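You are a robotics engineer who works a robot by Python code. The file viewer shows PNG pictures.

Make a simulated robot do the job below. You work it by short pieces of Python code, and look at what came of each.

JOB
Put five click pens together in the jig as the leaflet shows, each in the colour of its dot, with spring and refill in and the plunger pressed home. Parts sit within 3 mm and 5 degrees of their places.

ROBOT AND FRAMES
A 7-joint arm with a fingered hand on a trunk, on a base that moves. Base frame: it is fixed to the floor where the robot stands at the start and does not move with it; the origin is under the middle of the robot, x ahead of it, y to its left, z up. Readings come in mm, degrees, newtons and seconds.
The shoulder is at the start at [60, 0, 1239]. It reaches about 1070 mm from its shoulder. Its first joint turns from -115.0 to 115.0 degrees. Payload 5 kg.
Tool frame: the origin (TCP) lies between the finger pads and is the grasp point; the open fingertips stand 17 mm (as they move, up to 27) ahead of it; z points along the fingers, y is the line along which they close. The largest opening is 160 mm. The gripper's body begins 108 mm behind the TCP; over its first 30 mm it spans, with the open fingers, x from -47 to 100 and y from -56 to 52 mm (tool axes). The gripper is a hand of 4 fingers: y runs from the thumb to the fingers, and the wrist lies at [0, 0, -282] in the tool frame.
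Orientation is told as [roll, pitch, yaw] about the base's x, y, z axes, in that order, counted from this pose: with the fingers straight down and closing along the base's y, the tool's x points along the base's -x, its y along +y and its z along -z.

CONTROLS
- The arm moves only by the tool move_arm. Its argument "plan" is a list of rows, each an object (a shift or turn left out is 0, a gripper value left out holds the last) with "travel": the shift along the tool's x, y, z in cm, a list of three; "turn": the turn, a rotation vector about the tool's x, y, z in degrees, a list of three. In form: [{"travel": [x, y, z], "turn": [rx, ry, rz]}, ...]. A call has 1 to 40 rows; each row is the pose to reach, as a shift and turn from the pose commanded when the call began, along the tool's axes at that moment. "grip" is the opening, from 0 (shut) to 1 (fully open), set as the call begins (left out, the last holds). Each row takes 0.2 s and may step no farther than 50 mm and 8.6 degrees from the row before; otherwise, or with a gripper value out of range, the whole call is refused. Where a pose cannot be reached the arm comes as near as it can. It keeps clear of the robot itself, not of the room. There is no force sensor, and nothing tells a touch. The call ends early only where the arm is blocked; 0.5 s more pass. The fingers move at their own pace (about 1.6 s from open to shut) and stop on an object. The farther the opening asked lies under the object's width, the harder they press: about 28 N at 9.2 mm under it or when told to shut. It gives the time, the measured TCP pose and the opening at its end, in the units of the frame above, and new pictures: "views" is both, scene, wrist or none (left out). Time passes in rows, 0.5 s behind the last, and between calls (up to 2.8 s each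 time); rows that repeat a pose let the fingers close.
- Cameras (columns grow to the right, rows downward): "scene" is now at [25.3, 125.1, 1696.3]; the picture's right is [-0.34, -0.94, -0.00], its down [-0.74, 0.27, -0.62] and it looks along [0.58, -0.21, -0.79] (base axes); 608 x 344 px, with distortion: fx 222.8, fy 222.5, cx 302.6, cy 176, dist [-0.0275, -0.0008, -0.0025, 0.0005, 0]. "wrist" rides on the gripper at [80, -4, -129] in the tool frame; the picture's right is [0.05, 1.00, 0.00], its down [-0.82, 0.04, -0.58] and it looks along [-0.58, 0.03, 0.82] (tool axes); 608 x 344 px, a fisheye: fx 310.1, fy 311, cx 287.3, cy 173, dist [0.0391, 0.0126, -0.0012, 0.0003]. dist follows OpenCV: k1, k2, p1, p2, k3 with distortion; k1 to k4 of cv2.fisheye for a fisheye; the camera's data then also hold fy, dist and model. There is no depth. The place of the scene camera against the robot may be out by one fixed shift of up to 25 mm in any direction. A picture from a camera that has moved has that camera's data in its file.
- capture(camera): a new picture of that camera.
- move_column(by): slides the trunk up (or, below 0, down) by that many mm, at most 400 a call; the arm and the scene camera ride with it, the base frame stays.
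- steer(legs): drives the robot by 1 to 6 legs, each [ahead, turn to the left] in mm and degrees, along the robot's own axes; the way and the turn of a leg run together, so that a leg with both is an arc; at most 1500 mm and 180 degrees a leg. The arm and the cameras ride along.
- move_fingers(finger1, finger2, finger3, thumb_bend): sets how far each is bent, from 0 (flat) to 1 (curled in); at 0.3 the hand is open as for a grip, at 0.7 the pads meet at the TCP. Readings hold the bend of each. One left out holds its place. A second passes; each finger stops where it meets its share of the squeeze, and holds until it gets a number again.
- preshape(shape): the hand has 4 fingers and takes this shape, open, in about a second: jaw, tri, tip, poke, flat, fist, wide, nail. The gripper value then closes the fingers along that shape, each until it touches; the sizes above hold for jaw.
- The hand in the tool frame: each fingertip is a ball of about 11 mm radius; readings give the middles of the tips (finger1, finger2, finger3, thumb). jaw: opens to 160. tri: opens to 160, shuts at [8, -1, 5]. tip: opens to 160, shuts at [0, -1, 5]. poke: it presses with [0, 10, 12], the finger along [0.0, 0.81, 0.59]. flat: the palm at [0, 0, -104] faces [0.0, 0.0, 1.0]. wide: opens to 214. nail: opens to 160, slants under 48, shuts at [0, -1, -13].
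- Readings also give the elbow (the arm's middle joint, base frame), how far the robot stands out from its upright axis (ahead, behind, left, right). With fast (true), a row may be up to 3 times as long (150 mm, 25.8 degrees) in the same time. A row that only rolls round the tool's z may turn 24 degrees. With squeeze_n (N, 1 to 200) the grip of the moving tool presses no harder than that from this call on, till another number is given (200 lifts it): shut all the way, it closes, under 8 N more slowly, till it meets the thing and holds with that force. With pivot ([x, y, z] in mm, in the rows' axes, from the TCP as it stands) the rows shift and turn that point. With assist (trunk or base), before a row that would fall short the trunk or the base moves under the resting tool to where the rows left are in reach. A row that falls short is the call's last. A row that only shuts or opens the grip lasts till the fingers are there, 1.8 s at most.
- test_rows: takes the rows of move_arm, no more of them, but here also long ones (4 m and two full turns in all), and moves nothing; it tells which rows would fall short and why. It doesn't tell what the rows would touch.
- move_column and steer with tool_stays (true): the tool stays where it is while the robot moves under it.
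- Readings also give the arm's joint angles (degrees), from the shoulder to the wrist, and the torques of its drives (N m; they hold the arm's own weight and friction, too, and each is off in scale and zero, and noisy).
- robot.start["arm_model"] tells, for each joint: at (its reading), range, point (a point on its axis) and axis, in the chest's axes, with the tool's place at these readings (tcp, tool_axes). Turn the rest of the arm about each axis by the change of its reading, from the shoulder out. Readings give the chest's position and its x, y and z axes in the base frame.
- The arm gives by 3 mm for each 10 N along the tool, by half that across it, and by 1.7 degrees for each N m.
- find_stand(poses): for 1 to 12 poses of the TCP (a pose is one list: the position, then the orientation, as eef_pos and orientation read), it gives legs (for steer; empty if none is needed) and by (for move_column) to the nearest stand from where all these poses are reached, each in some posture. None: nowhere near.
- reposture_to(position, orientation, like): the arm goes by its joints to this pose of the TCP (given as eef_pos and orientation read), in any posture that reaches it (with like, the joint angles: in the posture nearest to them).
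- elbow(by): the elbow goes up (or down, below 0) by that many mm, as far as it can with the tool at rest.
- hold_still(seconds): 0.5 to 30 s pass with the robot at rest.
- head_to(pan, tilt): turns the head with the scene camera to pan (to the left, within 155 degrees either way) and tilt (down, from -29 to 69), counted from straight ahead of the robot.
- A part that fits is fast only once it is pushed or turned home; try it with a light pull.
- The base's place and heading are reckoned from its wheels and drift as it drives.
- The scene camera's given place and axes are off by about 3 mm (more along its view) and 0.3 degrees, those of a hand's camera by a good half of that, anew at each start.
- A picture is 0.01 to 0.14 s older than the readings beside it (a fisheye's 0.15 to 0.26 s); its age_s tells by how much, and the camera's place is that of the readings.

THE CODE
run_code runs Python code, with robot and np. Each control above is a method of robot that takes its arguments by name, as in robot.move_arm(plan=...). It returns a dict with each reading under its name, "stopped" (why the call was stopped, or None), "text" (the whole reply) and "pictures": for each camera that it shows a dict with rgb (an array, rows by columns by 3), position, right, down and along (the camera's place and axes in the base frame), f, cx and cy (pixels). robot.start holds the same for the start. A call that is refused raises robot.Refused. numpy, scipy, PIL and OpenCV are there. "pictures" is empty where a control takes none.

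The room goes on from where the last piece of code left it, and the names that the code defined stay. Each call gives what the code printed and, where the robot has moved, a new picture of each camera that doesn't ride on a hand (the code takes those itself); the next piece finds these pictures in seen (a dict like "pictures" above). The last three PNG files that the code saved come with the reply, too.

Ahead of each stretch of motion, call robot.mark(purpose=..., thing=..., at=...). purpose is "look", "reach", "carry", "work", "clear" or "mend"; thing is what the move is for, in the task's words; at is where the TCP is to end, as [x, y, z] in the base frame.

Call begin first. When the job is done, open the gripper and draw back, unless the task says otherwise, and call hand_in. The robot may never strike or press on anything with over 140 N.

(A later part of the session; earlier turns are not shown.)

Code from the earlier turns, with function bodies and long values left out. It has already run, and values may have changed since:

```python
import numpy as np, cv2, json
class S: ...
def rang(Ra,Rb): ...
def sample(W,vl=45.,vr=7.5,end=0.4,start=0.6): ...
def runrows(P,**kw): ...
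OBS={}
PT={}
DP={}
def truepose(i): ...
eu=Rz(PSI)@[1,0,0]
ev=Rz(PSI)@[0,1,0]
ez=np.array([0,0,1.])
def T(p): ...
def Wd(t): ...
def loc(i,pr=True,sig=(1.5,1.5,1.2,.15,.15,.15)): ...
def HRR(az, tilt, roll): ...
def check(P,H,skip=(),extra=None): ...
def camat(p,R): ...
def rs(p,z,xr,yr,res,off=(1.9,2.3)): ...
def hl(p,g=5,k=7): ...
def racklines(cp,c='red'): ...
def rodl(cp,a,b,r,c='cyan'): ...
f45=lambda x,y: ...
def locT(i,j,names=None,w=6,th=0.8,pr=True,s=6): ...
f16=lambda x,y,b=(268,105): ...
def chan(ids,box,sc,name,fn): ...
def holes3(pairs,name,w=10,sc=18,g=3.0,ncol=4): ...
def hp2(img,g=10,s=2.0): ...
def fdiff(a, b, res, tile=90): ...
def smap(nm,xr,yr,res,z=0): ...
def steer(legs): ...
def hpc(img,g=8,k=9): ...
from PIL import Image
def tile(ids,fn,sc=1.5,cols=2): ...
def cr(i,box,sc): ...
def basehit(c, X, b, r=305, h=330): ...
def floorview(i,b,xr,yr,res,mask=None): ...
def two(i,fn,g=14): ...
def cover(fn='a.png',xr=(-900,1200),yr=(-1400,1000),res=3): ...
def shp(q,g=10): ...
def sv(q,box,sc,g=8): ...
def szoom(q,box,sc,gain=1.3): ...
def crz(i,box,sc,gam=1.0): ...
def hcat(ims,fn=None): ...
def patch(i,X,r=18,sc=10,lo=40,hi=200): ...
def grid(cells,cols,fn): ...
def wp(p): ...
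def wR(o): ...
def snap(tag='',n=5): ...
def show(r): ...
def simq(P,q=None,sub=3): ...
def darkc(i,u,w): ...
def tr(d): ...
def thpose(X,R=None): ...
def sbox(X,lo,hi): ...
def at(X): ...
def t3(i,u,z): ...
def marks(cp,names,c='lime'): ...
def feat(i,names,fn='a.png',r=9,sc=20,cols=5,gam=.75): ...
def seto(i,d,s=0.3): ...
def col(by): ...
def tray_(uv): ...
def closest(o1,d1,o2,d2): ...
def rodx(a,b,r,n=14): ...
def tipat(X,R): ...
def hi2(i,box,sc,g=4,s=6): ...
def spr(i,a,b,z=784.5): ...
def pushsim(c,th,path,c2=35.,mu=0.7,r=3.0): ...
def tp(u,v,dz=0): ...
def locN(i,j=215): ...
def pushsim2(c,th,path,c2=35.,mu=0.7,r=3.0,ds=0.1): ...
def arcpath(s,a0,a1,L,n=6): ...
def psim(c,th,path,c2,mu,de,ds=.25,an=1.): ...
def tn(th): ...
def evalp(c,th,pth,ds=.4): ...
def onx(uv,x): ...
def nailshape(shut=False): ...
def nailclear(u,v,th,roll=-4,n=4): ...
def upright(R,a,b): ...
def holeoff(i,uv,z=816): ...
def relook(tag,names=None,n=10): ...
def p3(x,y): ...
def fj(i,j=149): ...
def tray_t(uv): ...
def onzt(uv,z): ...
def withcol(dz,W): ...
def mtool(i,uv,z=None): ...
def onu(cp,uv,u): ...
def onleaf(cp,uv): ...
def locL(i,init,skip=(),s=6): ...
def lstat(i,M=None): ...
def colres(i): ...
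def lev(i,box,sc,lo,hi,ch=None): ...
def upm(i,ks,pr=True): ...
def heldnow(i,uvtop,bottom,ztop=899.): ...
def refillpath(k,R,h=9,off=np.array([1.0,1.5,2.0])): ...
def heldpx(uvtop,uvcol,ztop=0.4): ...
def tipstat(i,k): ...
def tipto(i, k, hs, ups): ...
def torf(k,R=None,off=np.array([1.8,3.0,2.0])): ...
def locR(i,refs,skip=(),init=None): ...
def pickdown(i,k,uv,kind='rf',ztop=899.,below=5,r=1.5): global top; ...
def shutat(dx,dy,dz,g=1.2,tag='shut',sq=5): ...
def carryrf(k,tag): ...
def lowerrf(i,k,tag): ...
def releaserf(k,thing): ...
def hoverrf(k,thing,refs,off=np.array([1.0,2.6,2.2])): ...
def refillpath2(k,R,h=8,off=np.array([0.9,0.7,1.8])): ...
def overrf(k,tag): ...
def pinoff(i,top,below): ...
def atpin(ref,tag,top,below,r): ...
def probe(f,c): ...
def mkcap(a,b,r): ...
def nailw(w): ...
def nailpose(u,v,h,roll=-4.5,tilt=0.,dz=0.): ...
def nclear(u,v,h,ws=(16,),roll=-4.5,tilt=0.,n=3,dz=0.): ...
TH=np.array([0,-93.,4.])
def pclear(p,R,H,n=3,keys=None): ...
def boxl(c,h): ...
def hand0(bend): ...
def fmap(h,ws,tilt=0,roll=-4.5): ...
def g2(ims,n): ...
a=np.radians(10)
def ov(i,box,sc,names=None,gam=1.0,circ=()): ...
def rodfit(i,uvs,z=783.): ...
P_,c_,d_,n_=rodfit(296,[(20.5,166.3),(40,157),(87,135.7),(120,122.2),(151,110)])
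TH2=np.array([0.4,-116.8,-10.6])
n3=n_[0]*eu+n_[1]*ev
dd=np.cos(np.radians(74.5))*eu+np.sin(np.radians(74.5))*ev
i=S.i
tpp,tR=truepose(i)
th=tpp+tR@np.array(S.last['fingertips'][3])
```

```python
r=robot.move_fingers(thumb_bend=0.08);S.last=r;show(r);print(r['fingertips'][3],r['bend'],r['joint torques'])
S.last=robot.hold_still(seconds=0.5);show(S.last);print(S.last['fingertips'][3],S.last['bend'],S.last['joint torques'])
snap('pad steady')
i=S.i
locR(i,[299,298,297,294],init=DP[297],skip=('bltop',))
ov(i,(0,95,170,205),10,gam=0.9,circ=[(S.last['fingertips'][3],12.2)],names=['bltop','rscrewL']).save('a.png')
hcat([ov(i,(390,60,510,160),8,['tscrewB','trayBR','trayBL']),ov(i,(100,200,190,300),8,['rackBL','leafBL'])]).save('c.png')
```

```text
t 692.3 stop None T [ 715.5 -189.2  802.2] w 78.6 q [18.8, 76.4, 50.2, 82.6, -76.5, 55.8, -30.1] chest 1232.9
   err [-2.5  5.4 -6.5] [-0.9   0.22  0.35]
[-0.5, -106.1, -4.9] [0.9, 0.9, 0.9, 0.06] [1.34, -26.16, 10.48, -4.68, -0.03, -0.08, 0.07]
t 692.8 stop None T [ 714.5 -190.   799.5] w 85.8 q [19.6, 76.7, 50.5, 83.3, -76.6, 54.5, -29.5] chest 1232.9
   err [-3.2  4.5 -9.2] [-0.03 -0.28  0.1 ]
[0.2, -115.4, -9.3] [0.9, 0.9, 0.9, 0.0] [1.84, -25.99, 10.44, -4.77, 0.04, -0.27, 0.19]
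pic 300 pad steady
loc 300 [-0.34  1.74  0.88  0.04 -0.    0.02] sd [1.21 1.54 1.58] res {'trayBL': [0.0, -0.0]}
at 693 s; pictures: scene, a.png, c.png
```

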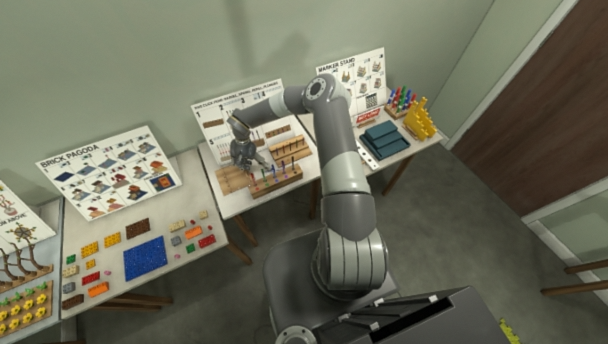

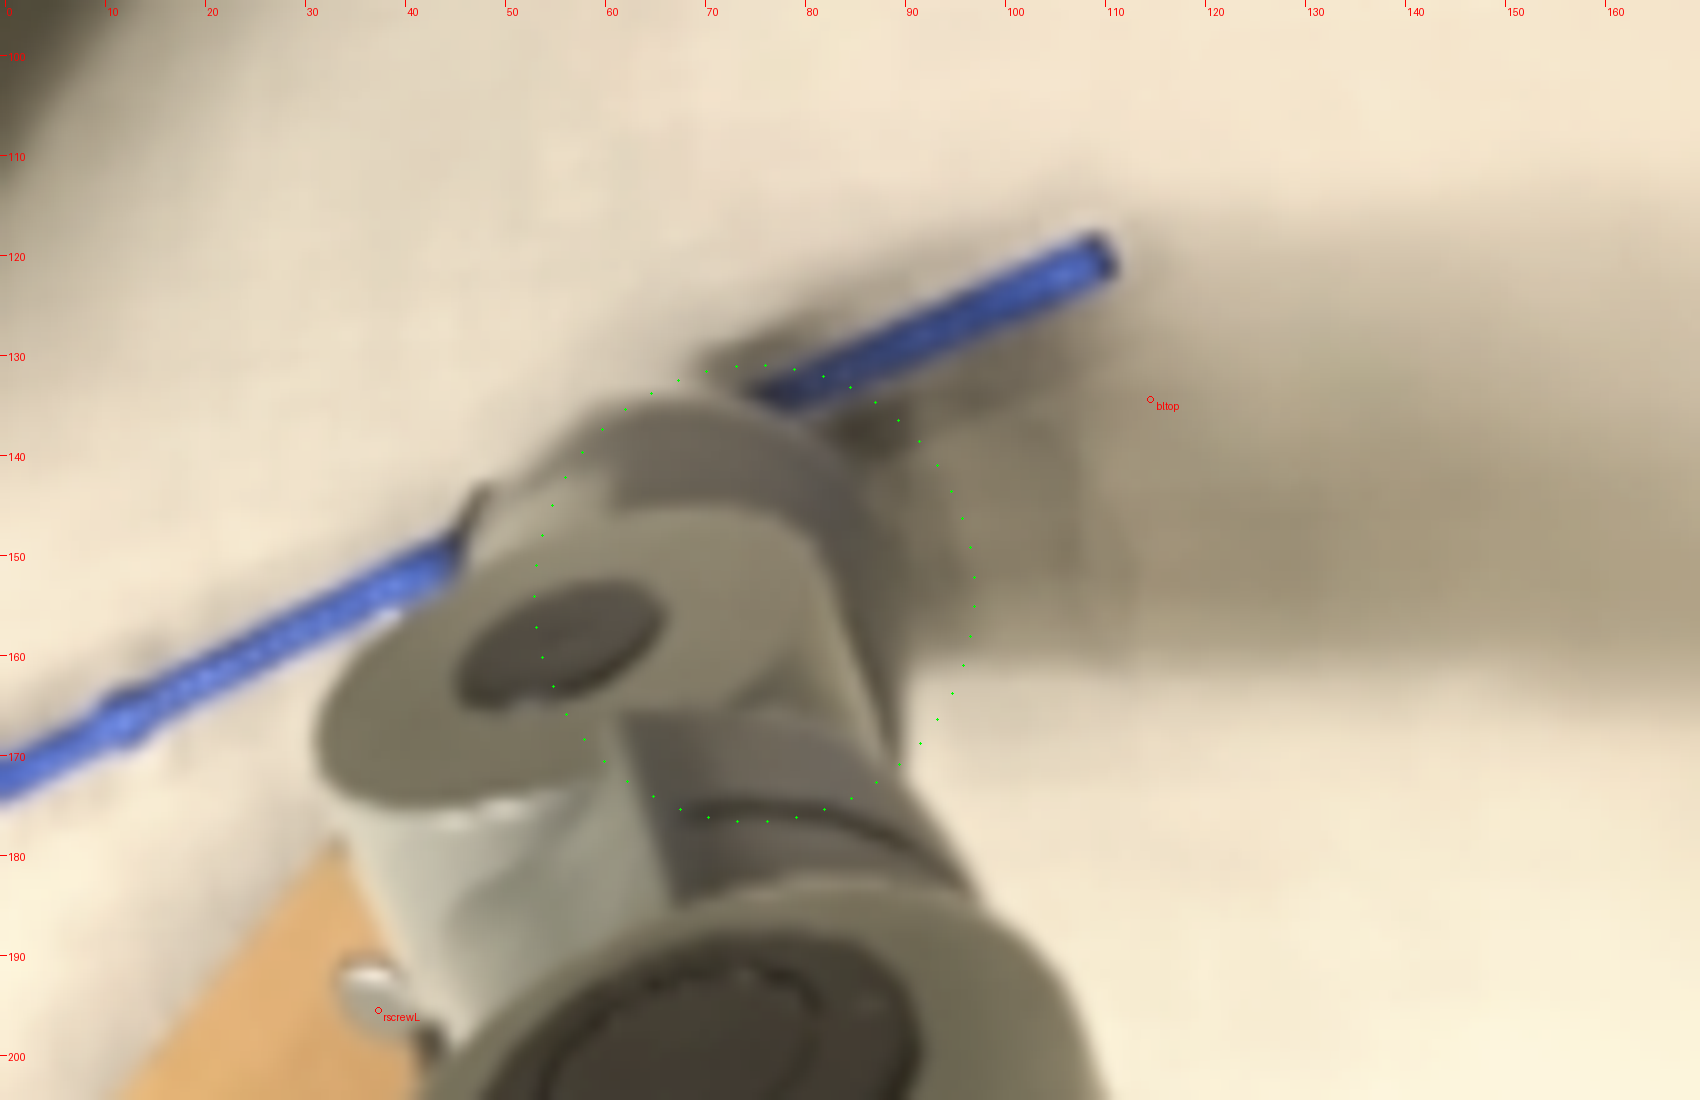

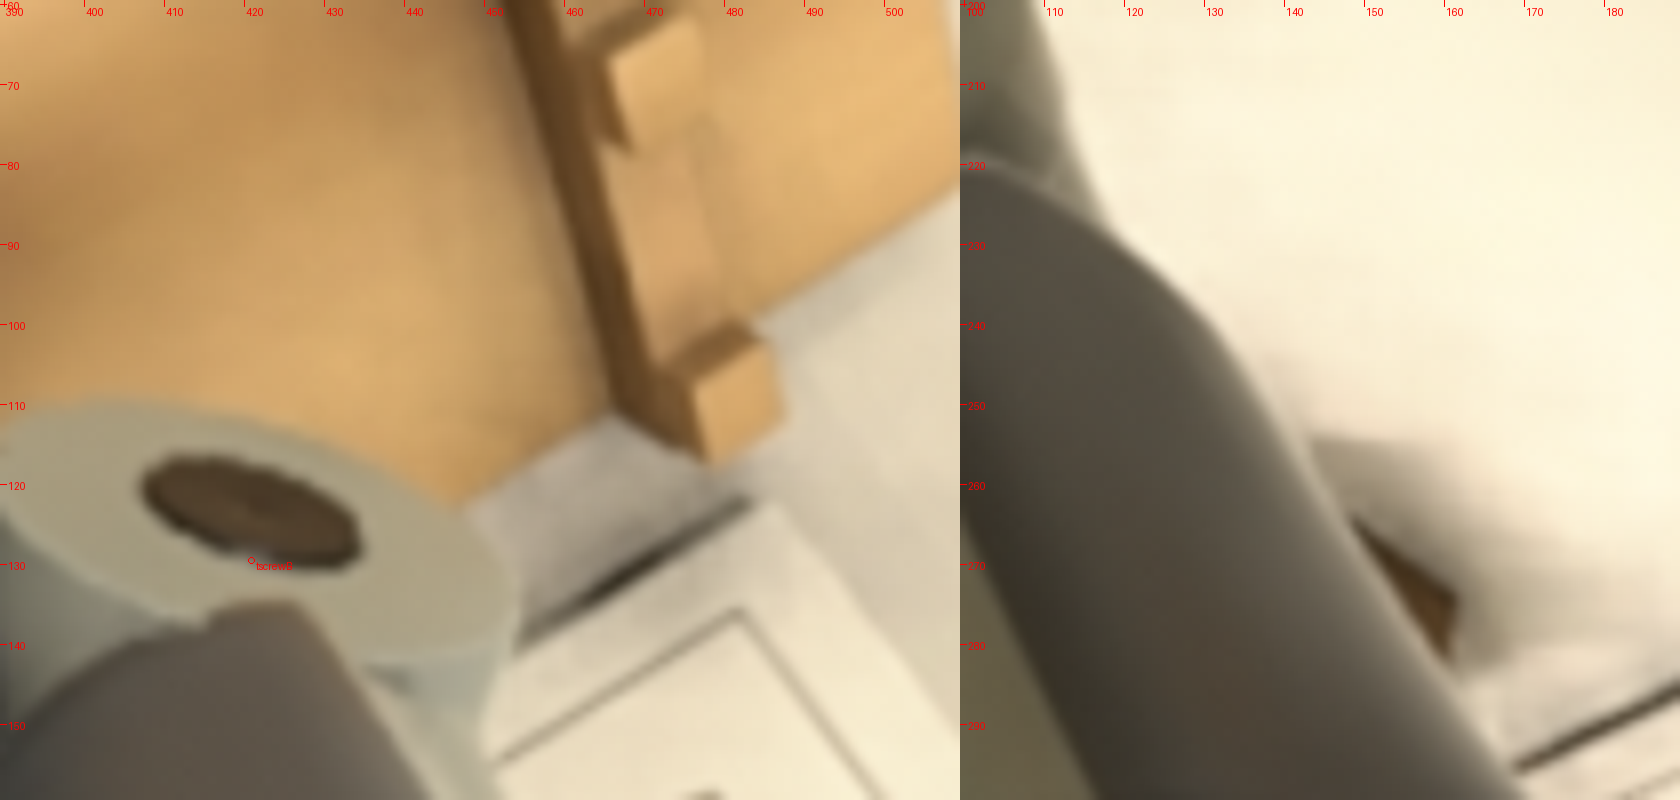

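```python
off=np.array(wp(S.last['eef_pos']))+DP[297][:3]-S.p;print(off)
Rg3=HRR(155,3,2)
X=np.array([639.,-303.])
ptrue=Wd([*X,796.5+16])-Rg3@TH
H3={'b':[.9,.9,.9,.3]}
print(T(ptrue),pclear(ptrue,Rg3,H3,4),pclear(ptrue-ez*17,Rg3,H3,4),pclear(ptrue-ez*17+dd*66,Rg3,H3,4))
P=sample([(S.p+ez*10,S.R),(ptrue-off+ez*2,Rg3)],vr=5)
print([T(p+off+R@np.array([0,-112,-7.])).round(1) for p,R in P])
```

```text
[-3.13  5.94 -9.33]
[ 692.96 -227.15  813.25] [(22.2, 'rack1', 'thtip'), (36.3, 'jig', 'thtip'), (37.6, 'rack2', 'thtip'), (38.7, 'peg0', 'thtip')] [(12.9, 'rack1', 'thtip'), (29.0, 'tray', 'f1mid'), (29.1, 'rib1', 'f1mid'), (35.0, 'rack2', 'thtip')] [(15.2, 'rib1', 'f3mid'), (22.8, 'tray', 'f3mid'), (31.1, 'leaflet', 'f3prox'), (43.5, 'rib2', 'f1prox')]
[array([ 648.1, -284.4,  807.7]), array([ 641.7, -295.7,  816.5]), array([ 635.2, -307.1,  822.2]), array([ 628.7, -318.5,  826.1])]
at 693 s; pictures: none, as the robot has not moved
```

```python
runrows(P)
r=robot.move_fingers(thumb_bend=0.33);S.last=r;print(r['fingertips'][3],r['bend'])
S.last=robot.hold_still(seconds=0.5);show(S.last);print(S.last['fingertips'],S.last['bend'],S.last['joint torques'])
snap('pad 2 hover')
i=S.i
locR(i,[296,297,294,299],init=DP[297],skip=('bltop',))
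ov(i,(0,0,608,344),3,gam=1,circ=[(S.last['fingertips'][3],12.2)],names=['bltop','rscrewL','tscrewB','trayBR','trayBL','rackBL','rackFL','leafBL','pl3t','pl4t','pl2t','post1','post2']).save('a.png')
```

```text
t 694.5 stop None T [ 696.6 -229.4  815. ] w 81.0 q [17.1, 72.9, 46.6, 82.3, -75.7, 63.9, -33.4] chest 1232.9
   err [ 0.8  4.3 -9.6] [ 0.37 -0.17  0.1 ]
[0.7, -89.6, 2.5] [0.9, 0.9, 0.9, 0.31]
t 696.3 stop None T [ 696.5 -229.5  814.9] w 65.5 q [17.1, 72.9, 46.6, 82.2, -75.6, 64.0, -33.5] chest 1232.9
   err [ 0.8  4.2 -9.7] [ 0.27 -0.13  0.11]
[[30.6, -21.2, -29.9], [0.0, -21.4, -32.2], [-29.4, -21.2, -30.5], [0.0, -87.2, 3.8]] [0.9, 0.9, 0.9, 0.31] [0.2, -28.16, 9.6, -5.92, 0.13, -0.01, 0.15]
pic 301 pad 2 hover
loc 301 [ 0.66  1.85 -0.41  0.04  0.02  0.19] sd [0.3  0.45 0.39] res {'tscrewB': [-0.1, 0.1], 'trayBL': [0.1, -0.1], 'rackBL': [0.1, -0.0]}
at 696 s; pictures: scene, a.png
```

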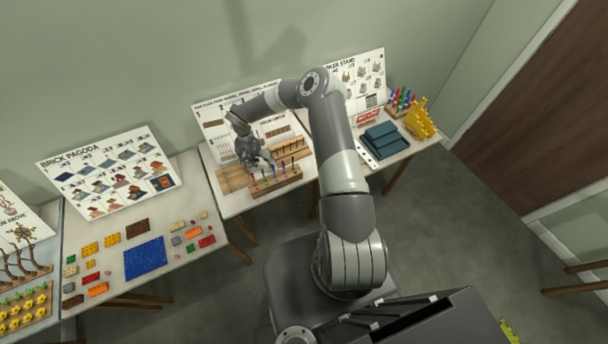

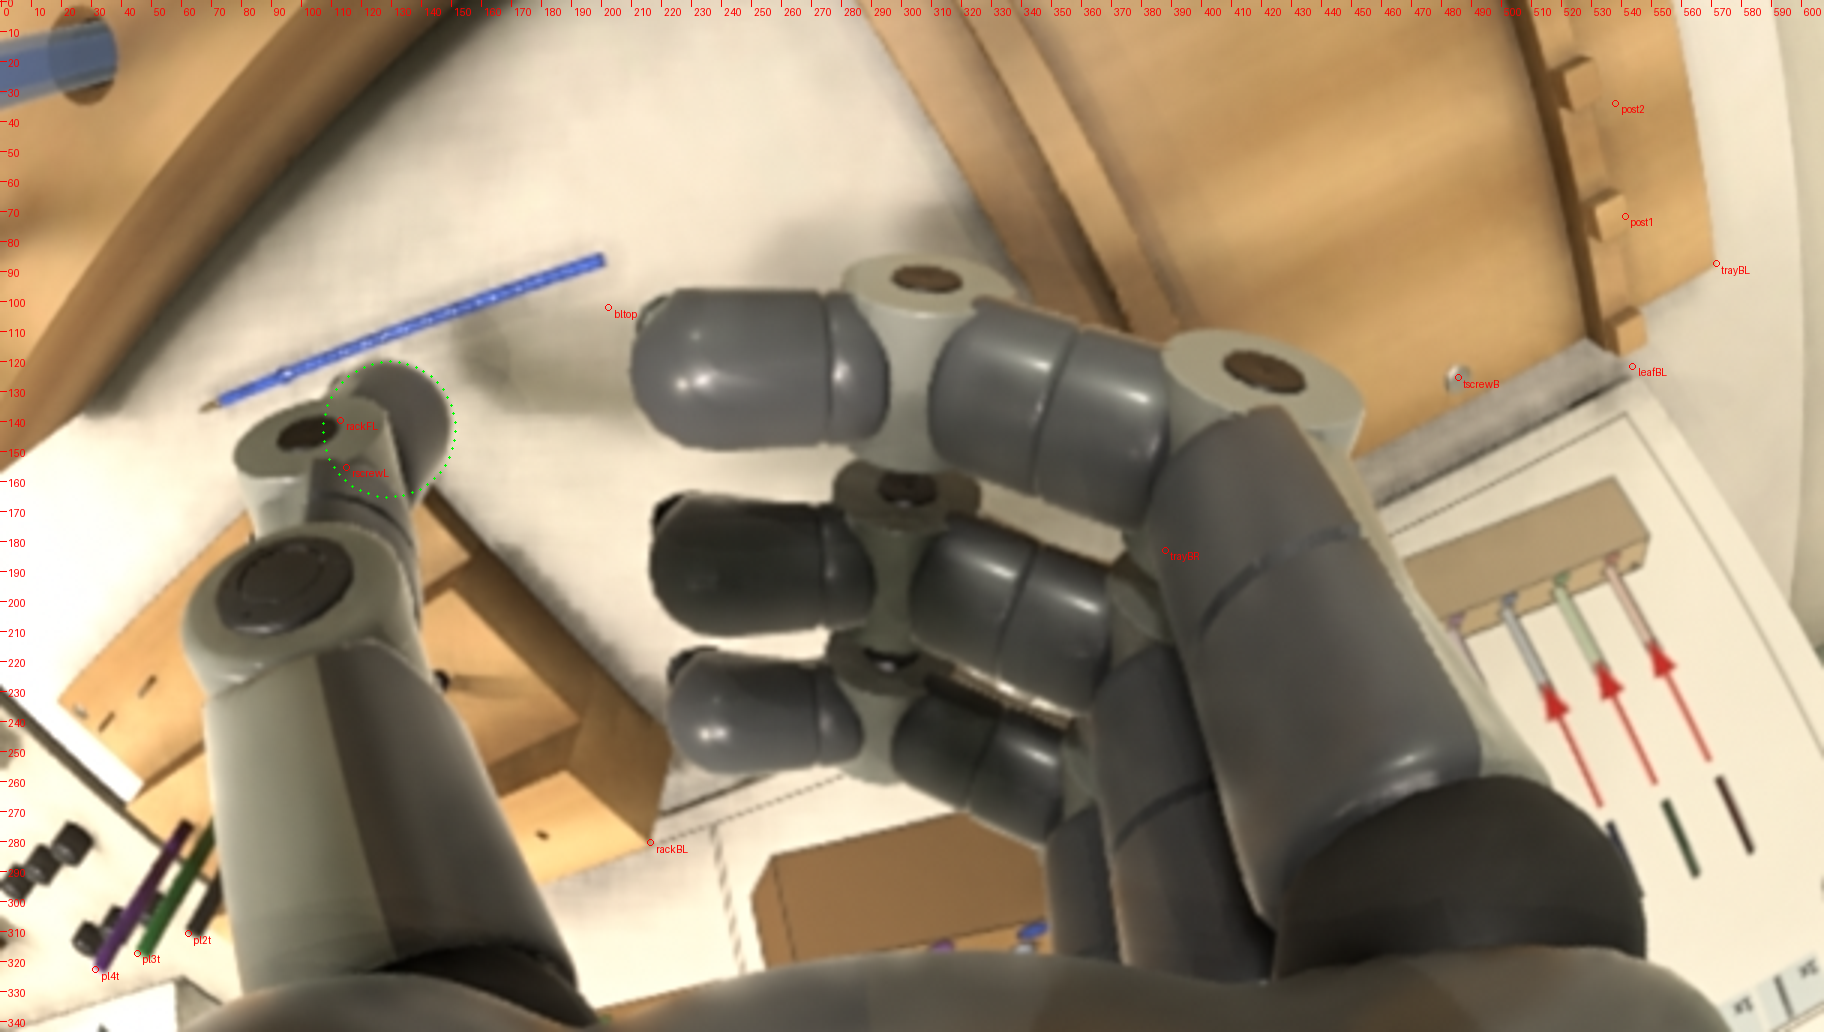

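```python
r=robot.capture(camera='wrist');print(r['time'],r.get('fingertips'),r.get('bend'))
P_,c_,d_,n_=rodfit(301,[(66,136.5),(95,124.5),(130,111),(165,98),(201,86.3)])
a=r['pictures']['wrist']['rgb']
im2=Image.fromarray(a[100:200,50:170]).resize((960,800),Image.BICUBIC)
hcat([crz(301,(50,100,170,200),8),im2]).save('a.png')
hcat([crz(292,(50,100,170,200),8),crz(296,(20,100,140,200),8)]).save('b.png')
```

```text
Traceback (most recent call last):
  File "code593", line 1, in <module>
    r=robot.capture(camera='wrist');print(r['time'],r.get('fingertips'),r.get('bend'))
                                          ~^^^^^^^^
KeyError: 'time'
at 696 s; pictures: none, as the robot has not moved
```

```python
P_,c_,d_,n_=rodfit(301,[(66,136.5),(95,124.5),(130,111),(165,98),(201,86.3)])
a=r['pictures']['wrist']['rgb']
im2=Image.fromarray(a[100:200,50:170]).resize((960,800),Image.BICUBIC)
hcat([crz(301,(50,100,170,200),8),im2]).save('a.png')
hcat([crz(292,(50,100,170,200),8),crz(296,(20,100,140,200),8)]).save('b.png')
```

```text
[[615.6, -364.5], [624.4, -335.4], [633.4, -305.9], [640.9, -280.3], [648.1, -257.2]] heading 73.2 res [-0.01  0.    0.07 -0.13  0.07] len 112.1
at 696 s; pictures: a.png, b.png
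```

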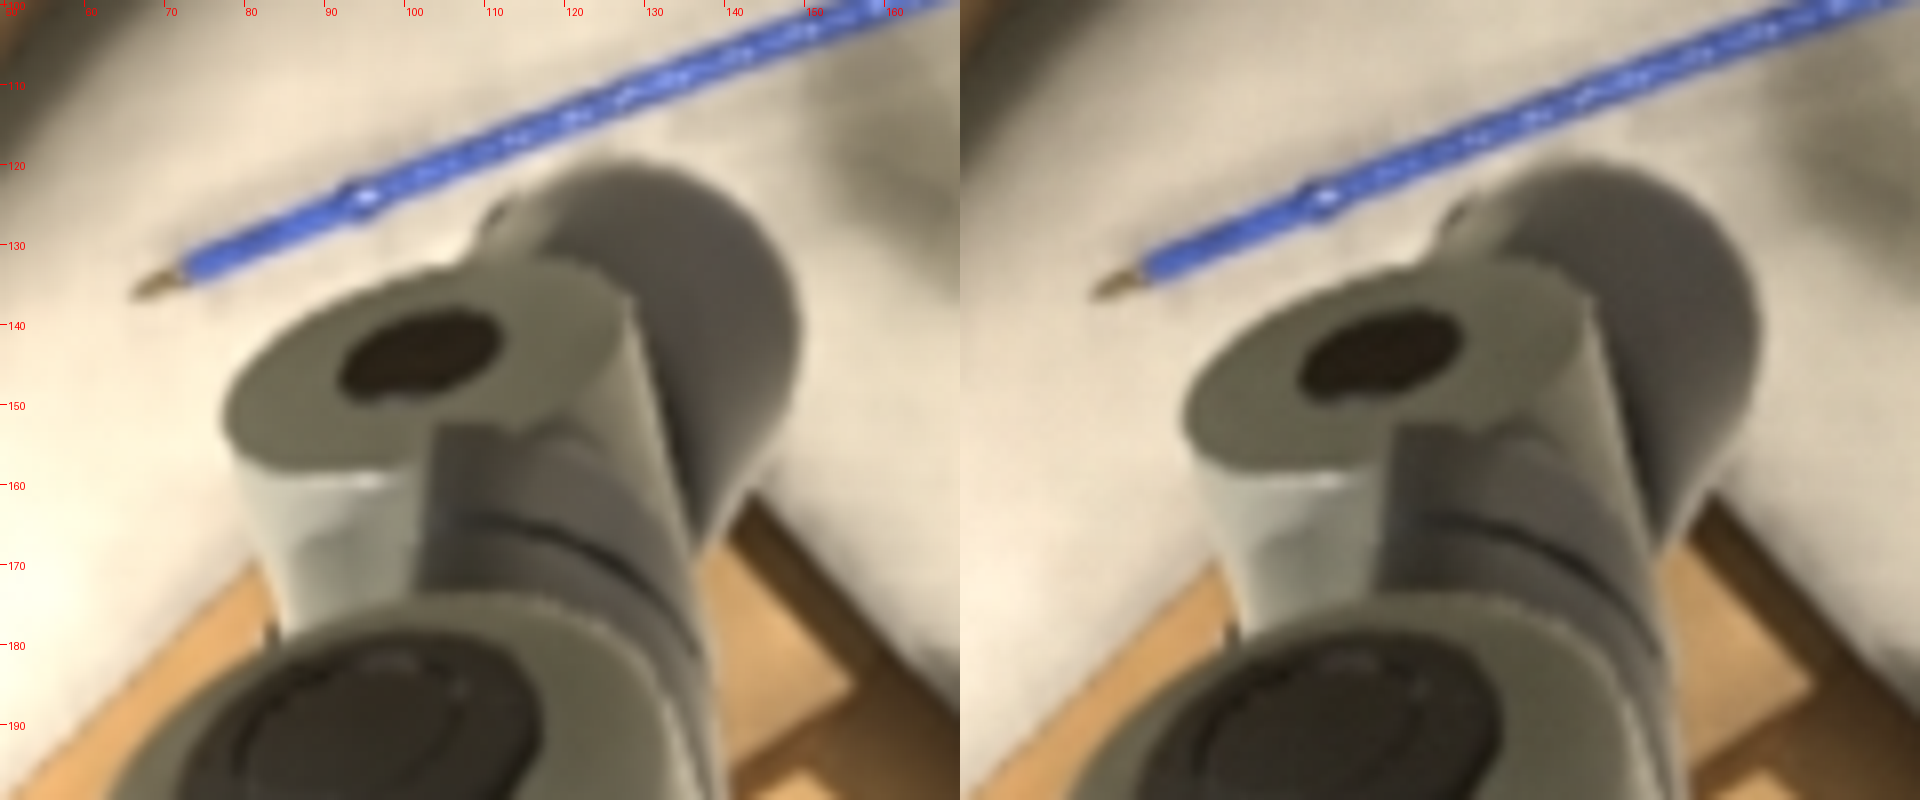

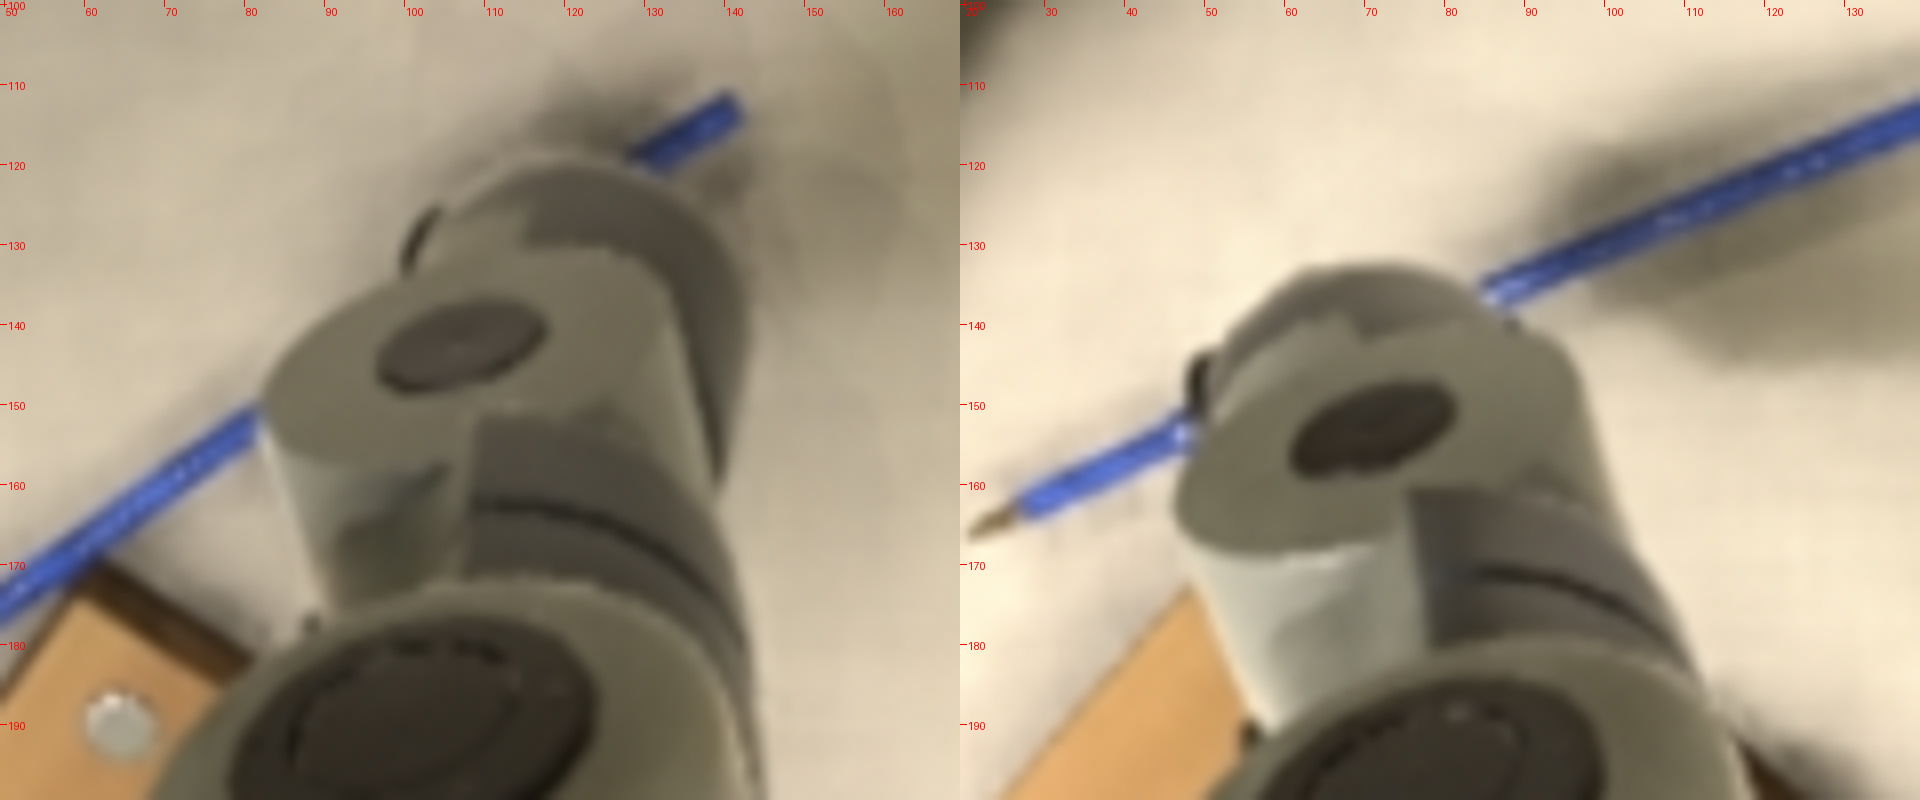

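```python
TH3=np.array([0.2,-87.4,3.8]);H3={'b':[.9,.9,.9,.3],'th':[(-71,-55),(-90,-18),(-87.4,3.8)]}
tpp,tR=truepose(301);off=tpp-S.p;print(off,T(tpp+tR@TH3),rang(tR,S.R))
X=P_[0]+d_*66;dd=d_[0]*eu+d_[1]*ev
for az in (130,135,140):
  for roll in (2,5):
    R=HRR(az,0,roll);p=Wd([*X,796.])-R@TH3
    print(az,roll,pclear(p,R,H3,3),pclear(p+dd*58,R,H3,3))
Rg4=HRR(135,0,3);p=Wd([*X,796.5+9])-Rg4@TH3
P=sample([(p-off,Rg4)],vr=5);check(P,H3,skip=('table',))
print(simq(P+[(P[-1][0]+dd*s-ez*11,Rg4) for s in (0,20,40,58)]).round())
```

```text
[ 0.58  6.94 -9.97] [ 646.25 -298.22  813.16] 0.5522369122886898
130 2 [(16.4, 'rack1', 'thtip'), (26.2, 'rack3', 'f3tip'), (30.0, 'jig', 'thmid')] [(17.3, 'rib1', 'f1mid'), (17.9, 'leaflet', 'f3prox'), (24.9, 'tray', 'f1mid')]
130 5 [(16.4, 'rack1', 'thtip'), (25.5, 'rack3', 'f3tip'), (27.4, 'leaflet', 'f3prox')] [(12.6, 'rib1', 'f1mid'), (12.9, 'leaflet', 'f3prox'), (20.2, 'tray', 'f1mid')]
135 2 [(16.4, 'rack1', 'thtip'), (30.1, 'jig', 'thmid'), (32.1, 'rack3', 'f3tip')] [(17.3, 'rib1', 'f1mid'), (21.0, 'leaflet', 'f3prox'), (24.9, 'tray', 'f1mid')]
135 5 [(16.4, 'rack1', 'thtip'), (30.7, 'leaflet', 'f3prox'), (31.1, 'jig', 'thmid')] [(12.6, 'rib1', 'f1mid'), (16.1, 'leaflet', 'f3prox'), (20.2, 'tray', 'f1mid')]
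140 2 [(16.4, 'rack1', 'thtip'), (30.2, 'jig', 'thmid'), (34.3, 'tray', 'f1mid')] [(17.6, 'rib1', 'f1mid'), (24.9, 'leaflet', 'f3prox'), (24.9, 'tray', 'f1mid')]
140 5 [(16.4, 'rack1', 'thtip'), (30.1, 'tray', 'f1mid'), (31.1, 'jig', 'thmid')] [(13.0, 'rib1', 'f1mid'), (20.1, 'leaflet', 'f3prox'), (20.2, 'tray', 'f1mid')]
q range [ 17.  73.  44.  81. -76.  62. -31.] [ 17.  73.  46.  82. -75.  64. -14.] max step [0.1 0.  0.6 0.3 0.  0.4 4.1]
6 rows; nearest: [(24.7, 'rack1', 'thtip', 5), (30.2, 'jig', 'thmid', 5), (36.2, 'rack3', 'f3tip', 5), (37.7, 'rack2', 'thtip', 0)]
every row is in reach
[[ 17.  73.  46.  82. -76.  64. -31.]
 [ 17.  73.  46.  82. -76.  63. -27.]
 [ 17.  73.  45.  82. -76.  63. -23.]
 [ 17.  73.  45.  81. -75.  63. -19.]
 [ 17.  73.  44.  81. -75.  62. -16.]
 [ 17.  73.  44.  81. -75.  62. -14.]
 [ 16.  74.  43.  80. -76.  62. -14.]
 [ 14.  75.  44.  78. -76.  63. -13.]
 [ 12.  75.  44.  76. -75.  64. -13.]
 [ 10.  76.  44.  74. -75.  65. -13.]]
at 696 s; pictures: scene
```

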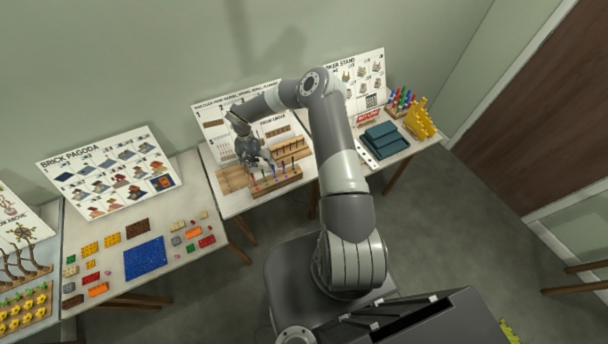

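```python
runrows(P)
S.last=robot.hold_still(seconds=0.5);show(S.last);print(S.last['fingertips'],S.last['bend'],S.last['joint torques'])
snap('pad 2 low')
i=S.i
locR(i,[301,296,294],init=DP[301],skip=('bltop',))
PT['bltop']=Wd([*P_[-1],783.]);PT['bltip']=Wd([*P_[0],783.])
ov(i,(0,0,608,344),3,gam=1,circ=[(S.last['fingertips'][3],12.2)],names=['bltop','bltip','rscrewL','tscrewB','trayBR','trayBL','rackBL','rackFL','leafBL','pl3t','pl4t','pl2t','post1','post2']).save('a.png')
```

```text
t 697.8 stop None T [ 704.3 -254.8  806.6] w 65.4 q [16.9, 72.2, 44.0, 81.3, -75.1, 62.9, -14.4] chest 1229.4
   err [-1.2  3.4 -8.1] [0.28 0.   0.02]
t 698.3 stop None T [ 704.3 -254.6  806.7] w 65.4 q [16.9, 72.2, 44.0, 81.4, -75.2, 62.9, -14.5] chest 1229.4
   err [-1.3  3.6 -8. ] [ 0.28 -0.14  0.12]
[[30.6, -21.2, -29.9], [0.0, -21.4, -32.2], [-29.4, -21.2, -30.5], [0.0, -87.2, 3.8]] [0.9, 0.9, 0.9, 0.31] [0.62, -27.93, 9.13, -6.14, -0.05, 0.0, 0.07]
pic 302 pad 2 low
loc 302 [-0.01  0.56 -1.83 -0.04  0.03  0.12] sd [0.3  0.3  0.37] res {'rscrewL': [0.1, 0.0], 'trayBR': [-0.0, -0.1]}
at 698 s; pictures: scene, a.png
```

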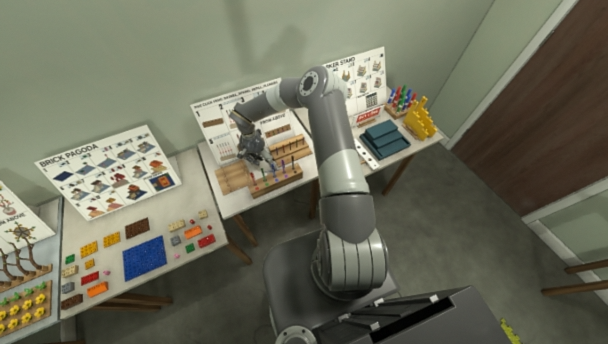

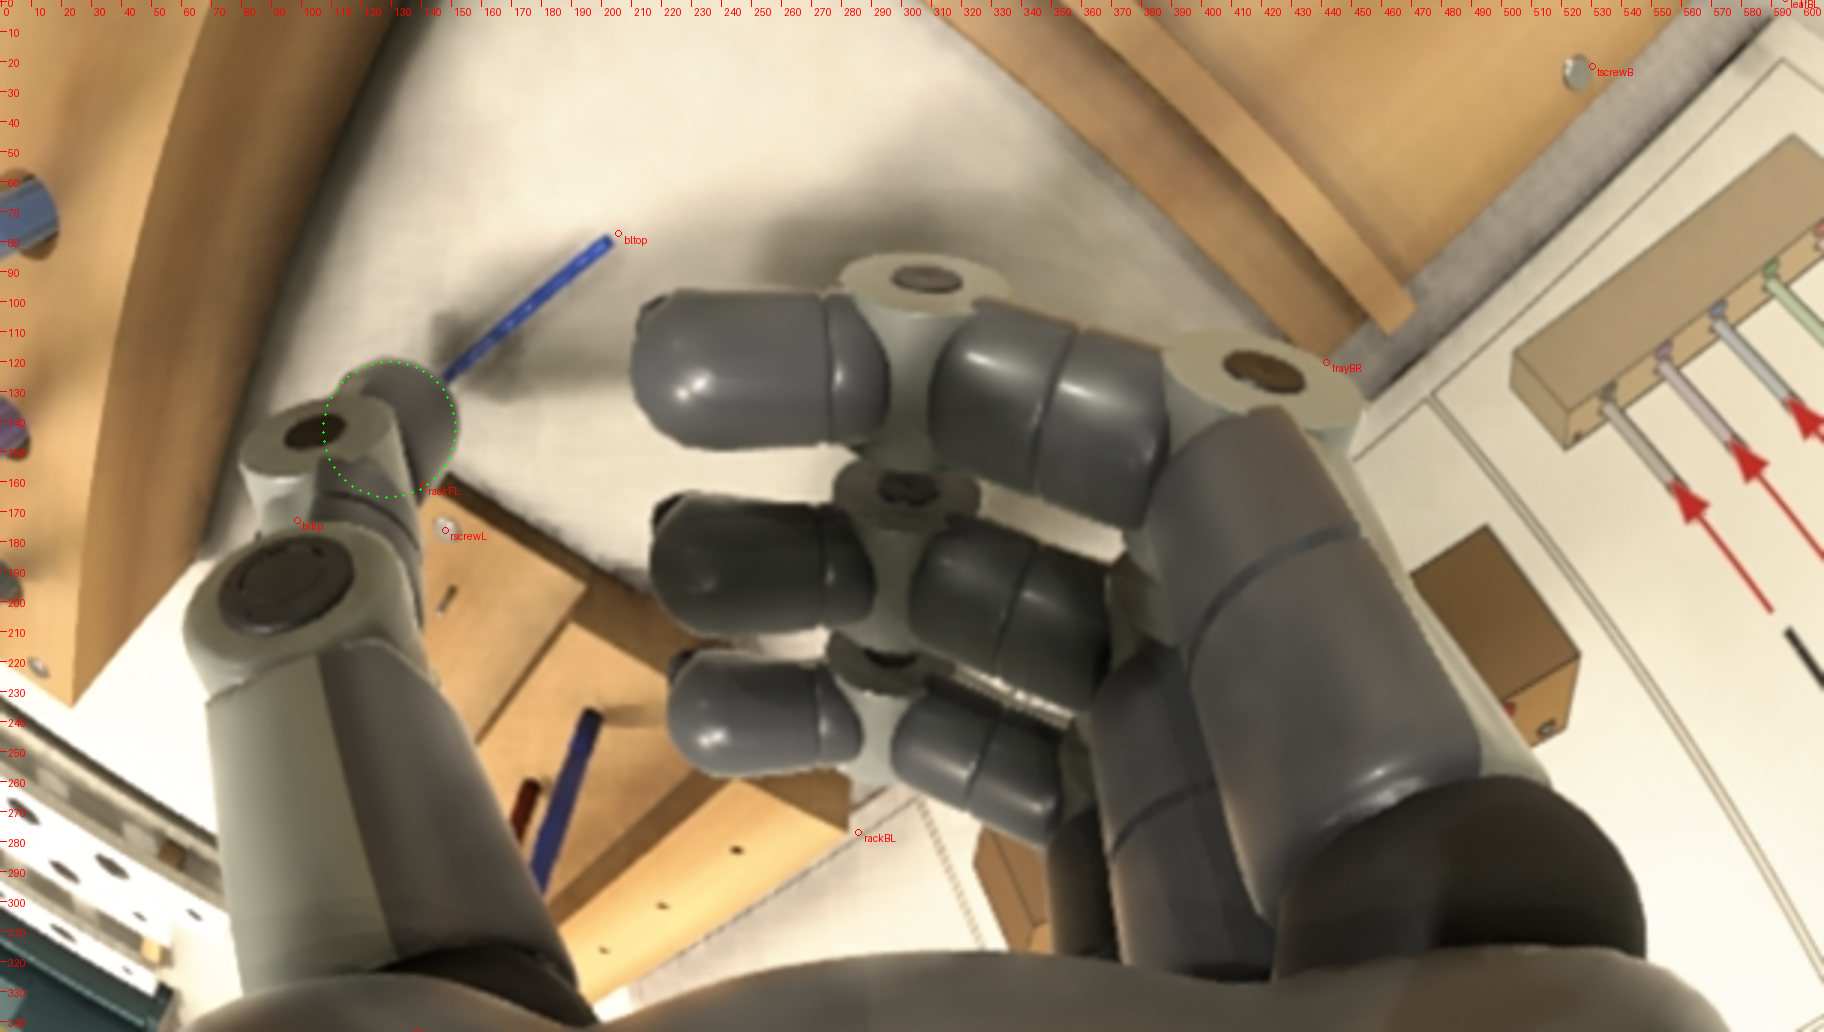

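```python
i=302
del OBS[(i,'trayBR')]
OBS[(i,'tscrewB')]=(525.2,23.8,0.6);OBS[(i,'rackBL')]=(282.8,276.8,0.6);OBS[(i,'bltop')]=(202.5,79.5,0.6)
loc(i,sig=(2.5,2.5,2,.25,.25,.25))
hcat([ov(i,(125,65,215,140),8,['bltop']),ov(i,(130,150,170,190),15,['rscrewL']),ov(i,(510,5,545,45),15,['tscrewB'])]).save('a.png')
P2,c2,d2,n2=rodfit(i,[(149.5,124.8),(175,102.8),(202.5,79.5)])
tpp,tR=truepose(i);th=tpp+tR@TH3;print(T(th),'off',(T(th)[:2]-c2)@n2,(T(th)[:2]-c_)@n_,'s',(T(th)[:2]-P_[0])@d_)
```

```text
loc 302 [ 0.01  3.35  0.04 -0.22  0.19  0.09] sd [0.23 0.34 0.33] res {'rscrewL': [-0.5, 0.3], 'tscrewB': [0.0, -0.2], 'rackBL': [0.0, -0.7], 'bltop': [1.2, 0.2]}
[[634.1, -302.3], [641.2, -279.2], [647.5, -257.5]] heading 73.3 res [-0.05  0.11 -0.06] len 46.8
[ 632.39 -301.07  807.99] off -2.0253621030002824 -2.2961803666714875 s 65.5438289535191
at 698 s; pictures: a.png
```

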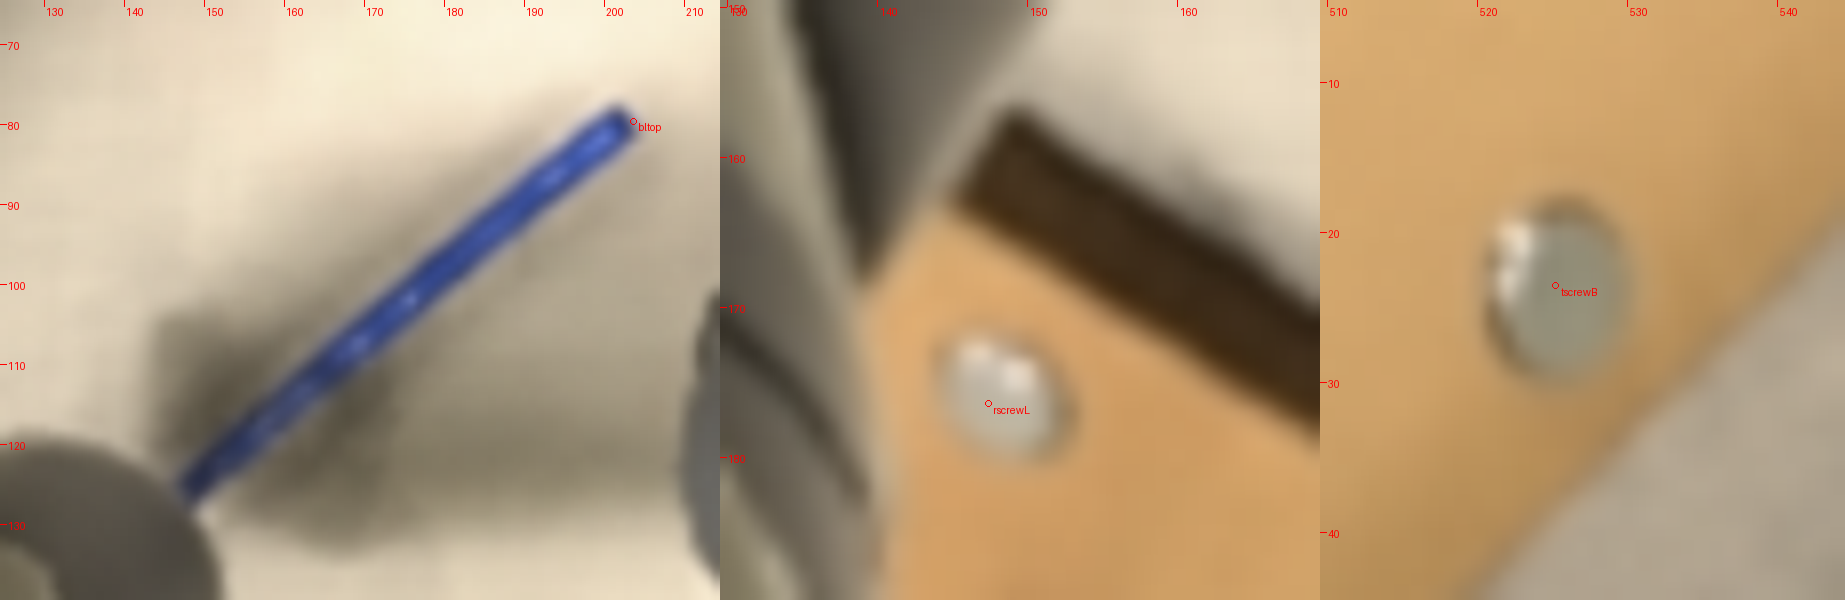

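```python
n3=n_[0]*eu+n_[1]*ev
runrows([(S.p+n3*1.6-ez*5,S.R)])
S.last=robot.hold_still(seconds=0.5);show(S.last);print(S.last['fingertips'][3],S.last['bend'],S.last['joint torques'])
snap('pad 2 low b')
i=S.i
locR(i,[302],init=DP[302])
tpp,tR=truepose(i);th=tpp+tR@TH3;print(T(th),'off',(T(th)[:2]-c2)@n2,'s',(T(th)[:2]-P_[0])@d_)
ov(i,(70,65,220,190),8,['bltop','rscrewL'],circ=[(TH3,12.2)]).save('a.png')
```

```text
t 698.9 stop None T [ 706.6 -255.3  801. ] w 65.4 q [16.7, 72.9, 43.7, 80.6, -75.2, 62.7, -14.8] chest 1229.4
   err [-0.5  3.5 -8.7] [ 0.21 -0.07  0.12]
t 699.4 stop None T [ 706.5 -255.2  801.1] w 65.4 q [16.7, 72.9, 43.7, 80.7, -75.2, 62.7, -14.7] chest 1229.4
   err [-0.6  3.6 -8.6] [ 0.21 -0.07  0.12]
[0.0, -87.2, 3.8] [0.9, 0.9, 0.9, 0.31] [0.86, -28.01, 8.81, -5.64, -0.17, -0.06, 0.09]
pic 303 pad 2 low b
loc 303 [ 0.89  2.64 -0.11 -0.07 -0.13  0.22] sd [0.17 0.24 0.29] res {'tscrewB': [0.0, -0.3], 'rackBL': [-0.3, 0.1], 'bltop': [0.3, 0.2]}
[ 634.38 -302.24  801.78] off 0.215530300599112 s 64.99785816699095
at 699 s; pictures: scene, a.png
```

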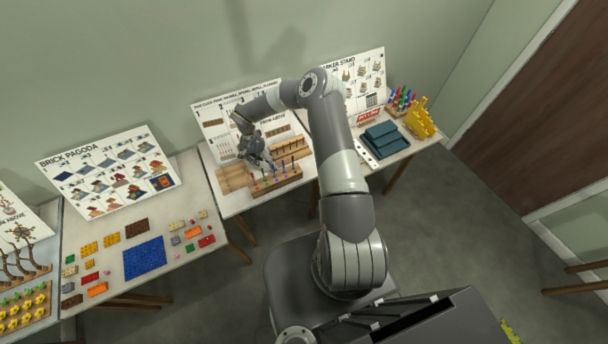

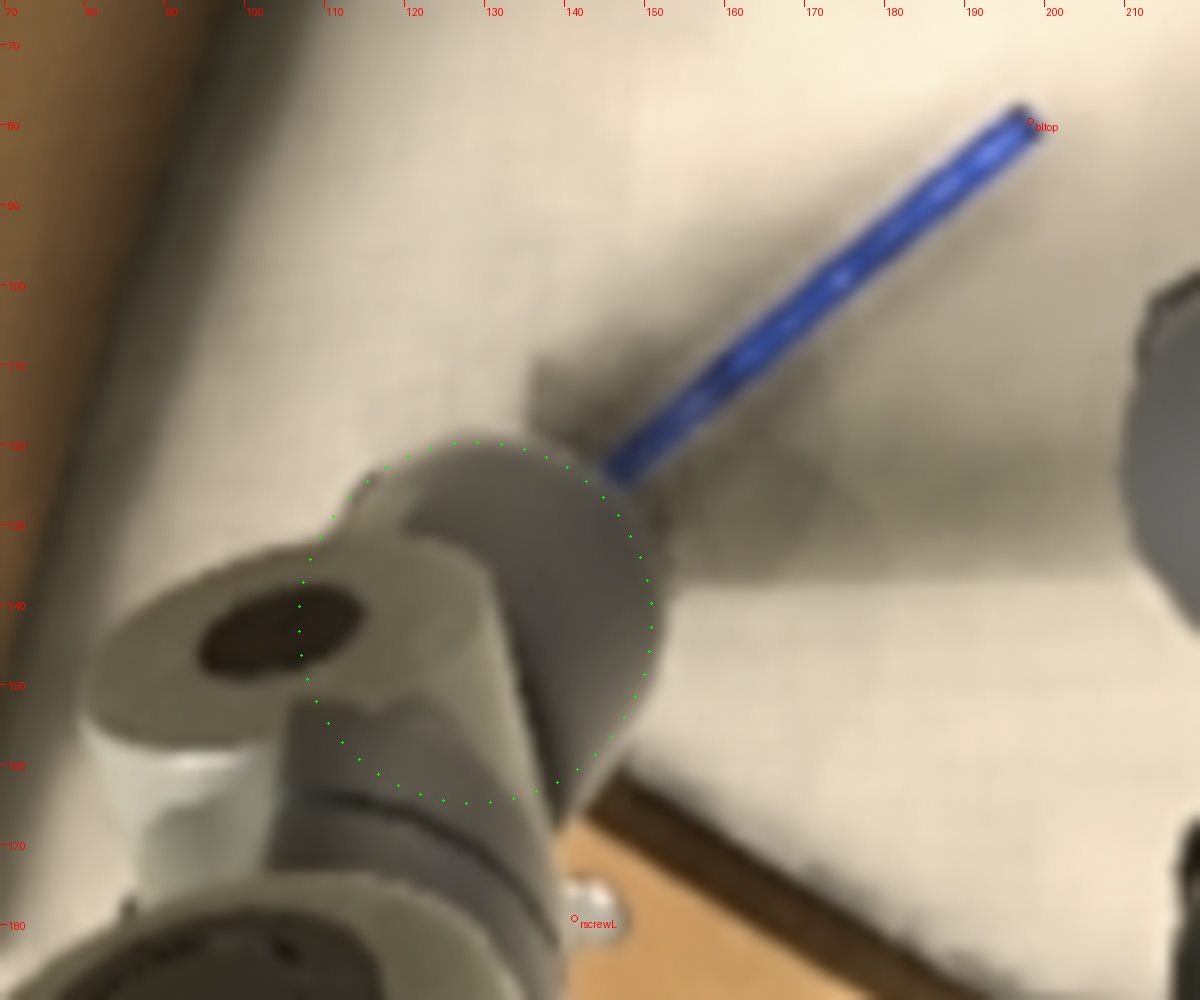

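```python
col(-7.5);print(S.last['fingertips'][3],S.last['bend'],S.last['joint torques'])
dd=np.cos(np.radians(73.2))*eu+np.sin(np.radians(73.2))*ev
runrows([(S.p+dd*s,S.R) for s in (3,9,16,22,26)])
S.last=robot.hold_still(seconds=0.5);show(S.last);print(S.last['fingertips'][3],S.last['bend'],S.last['joint torques'])
snap('pad 2 drag a')
i=S.i
locR(i,[303,302],init=DP[303],skip=('bltop',))
tpp,tR=truepose(i);th=tpp+tR@np.array(S.last['fingertips'][3]);print(T(th),'off',(T(th)[:2]-c2)@n2,'s',(T(th)[:2]-P_[0])@d_)
ov(i,(50,65,220,200),8,['bltop','rscrewL'],circ=[(S.last['fingertips'][3],12.2)]).save('a.png')
```

```text
t 700.3 stop None T [ 705.6 -254.1  795.8] w 66.2 q [16.9, 73.4, 44.2, 80.4, -76.0, 63.2, -14.6] chest 1223.8
   err [-1.7  4.5 -6.4] [0.21 0.21 0.12]
[-0.6, -87.5, 3.4] [0.9, 0.9, 0.9, 0.32] [0.88, -27.56, 8.85, -5.11, -0.15, -0.04, 0.24]
t 701.8 stop None T [ 712.4 -229.8  793.2] w 64.7 q [14.0, 74.1, 44.2, 78.2, -75.5, 64.0, -14.0] chest 1223.8
   err [-2.3  3.8 -9. ] [0.28 0.   0.12]
t 702.3 stop None T [ 712.5 -229.9  793.5] w 64.1 q [14.0, 74.1, 44.2, 78.2, -75.5, 64.0, -14.0] chest 1223.8
   err [-2.2  3.7 -8.7] [0.28 0.   0.12]
[0.4, -85.6, 4.3] [0.9, 0.9, 0.9, 0.32] [0.67, -28.77, 8.98, -6.78, 0.05, 0.06, 0.18]
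pic 304 pad 2 drag a
loc 304 [-0.72  2.39 -0.6  -0.02  0.01  0.09] sd [0.23 0.38 0.39] res {'tscrewB': [-0.0, -0.0], 'rackBL': [0.0, 0.0]}
[ 642.81 -276.57  794.45] off 0.9088209243514374 s 92.01304783734065
at 702 s; pictures: scene, a.png
```

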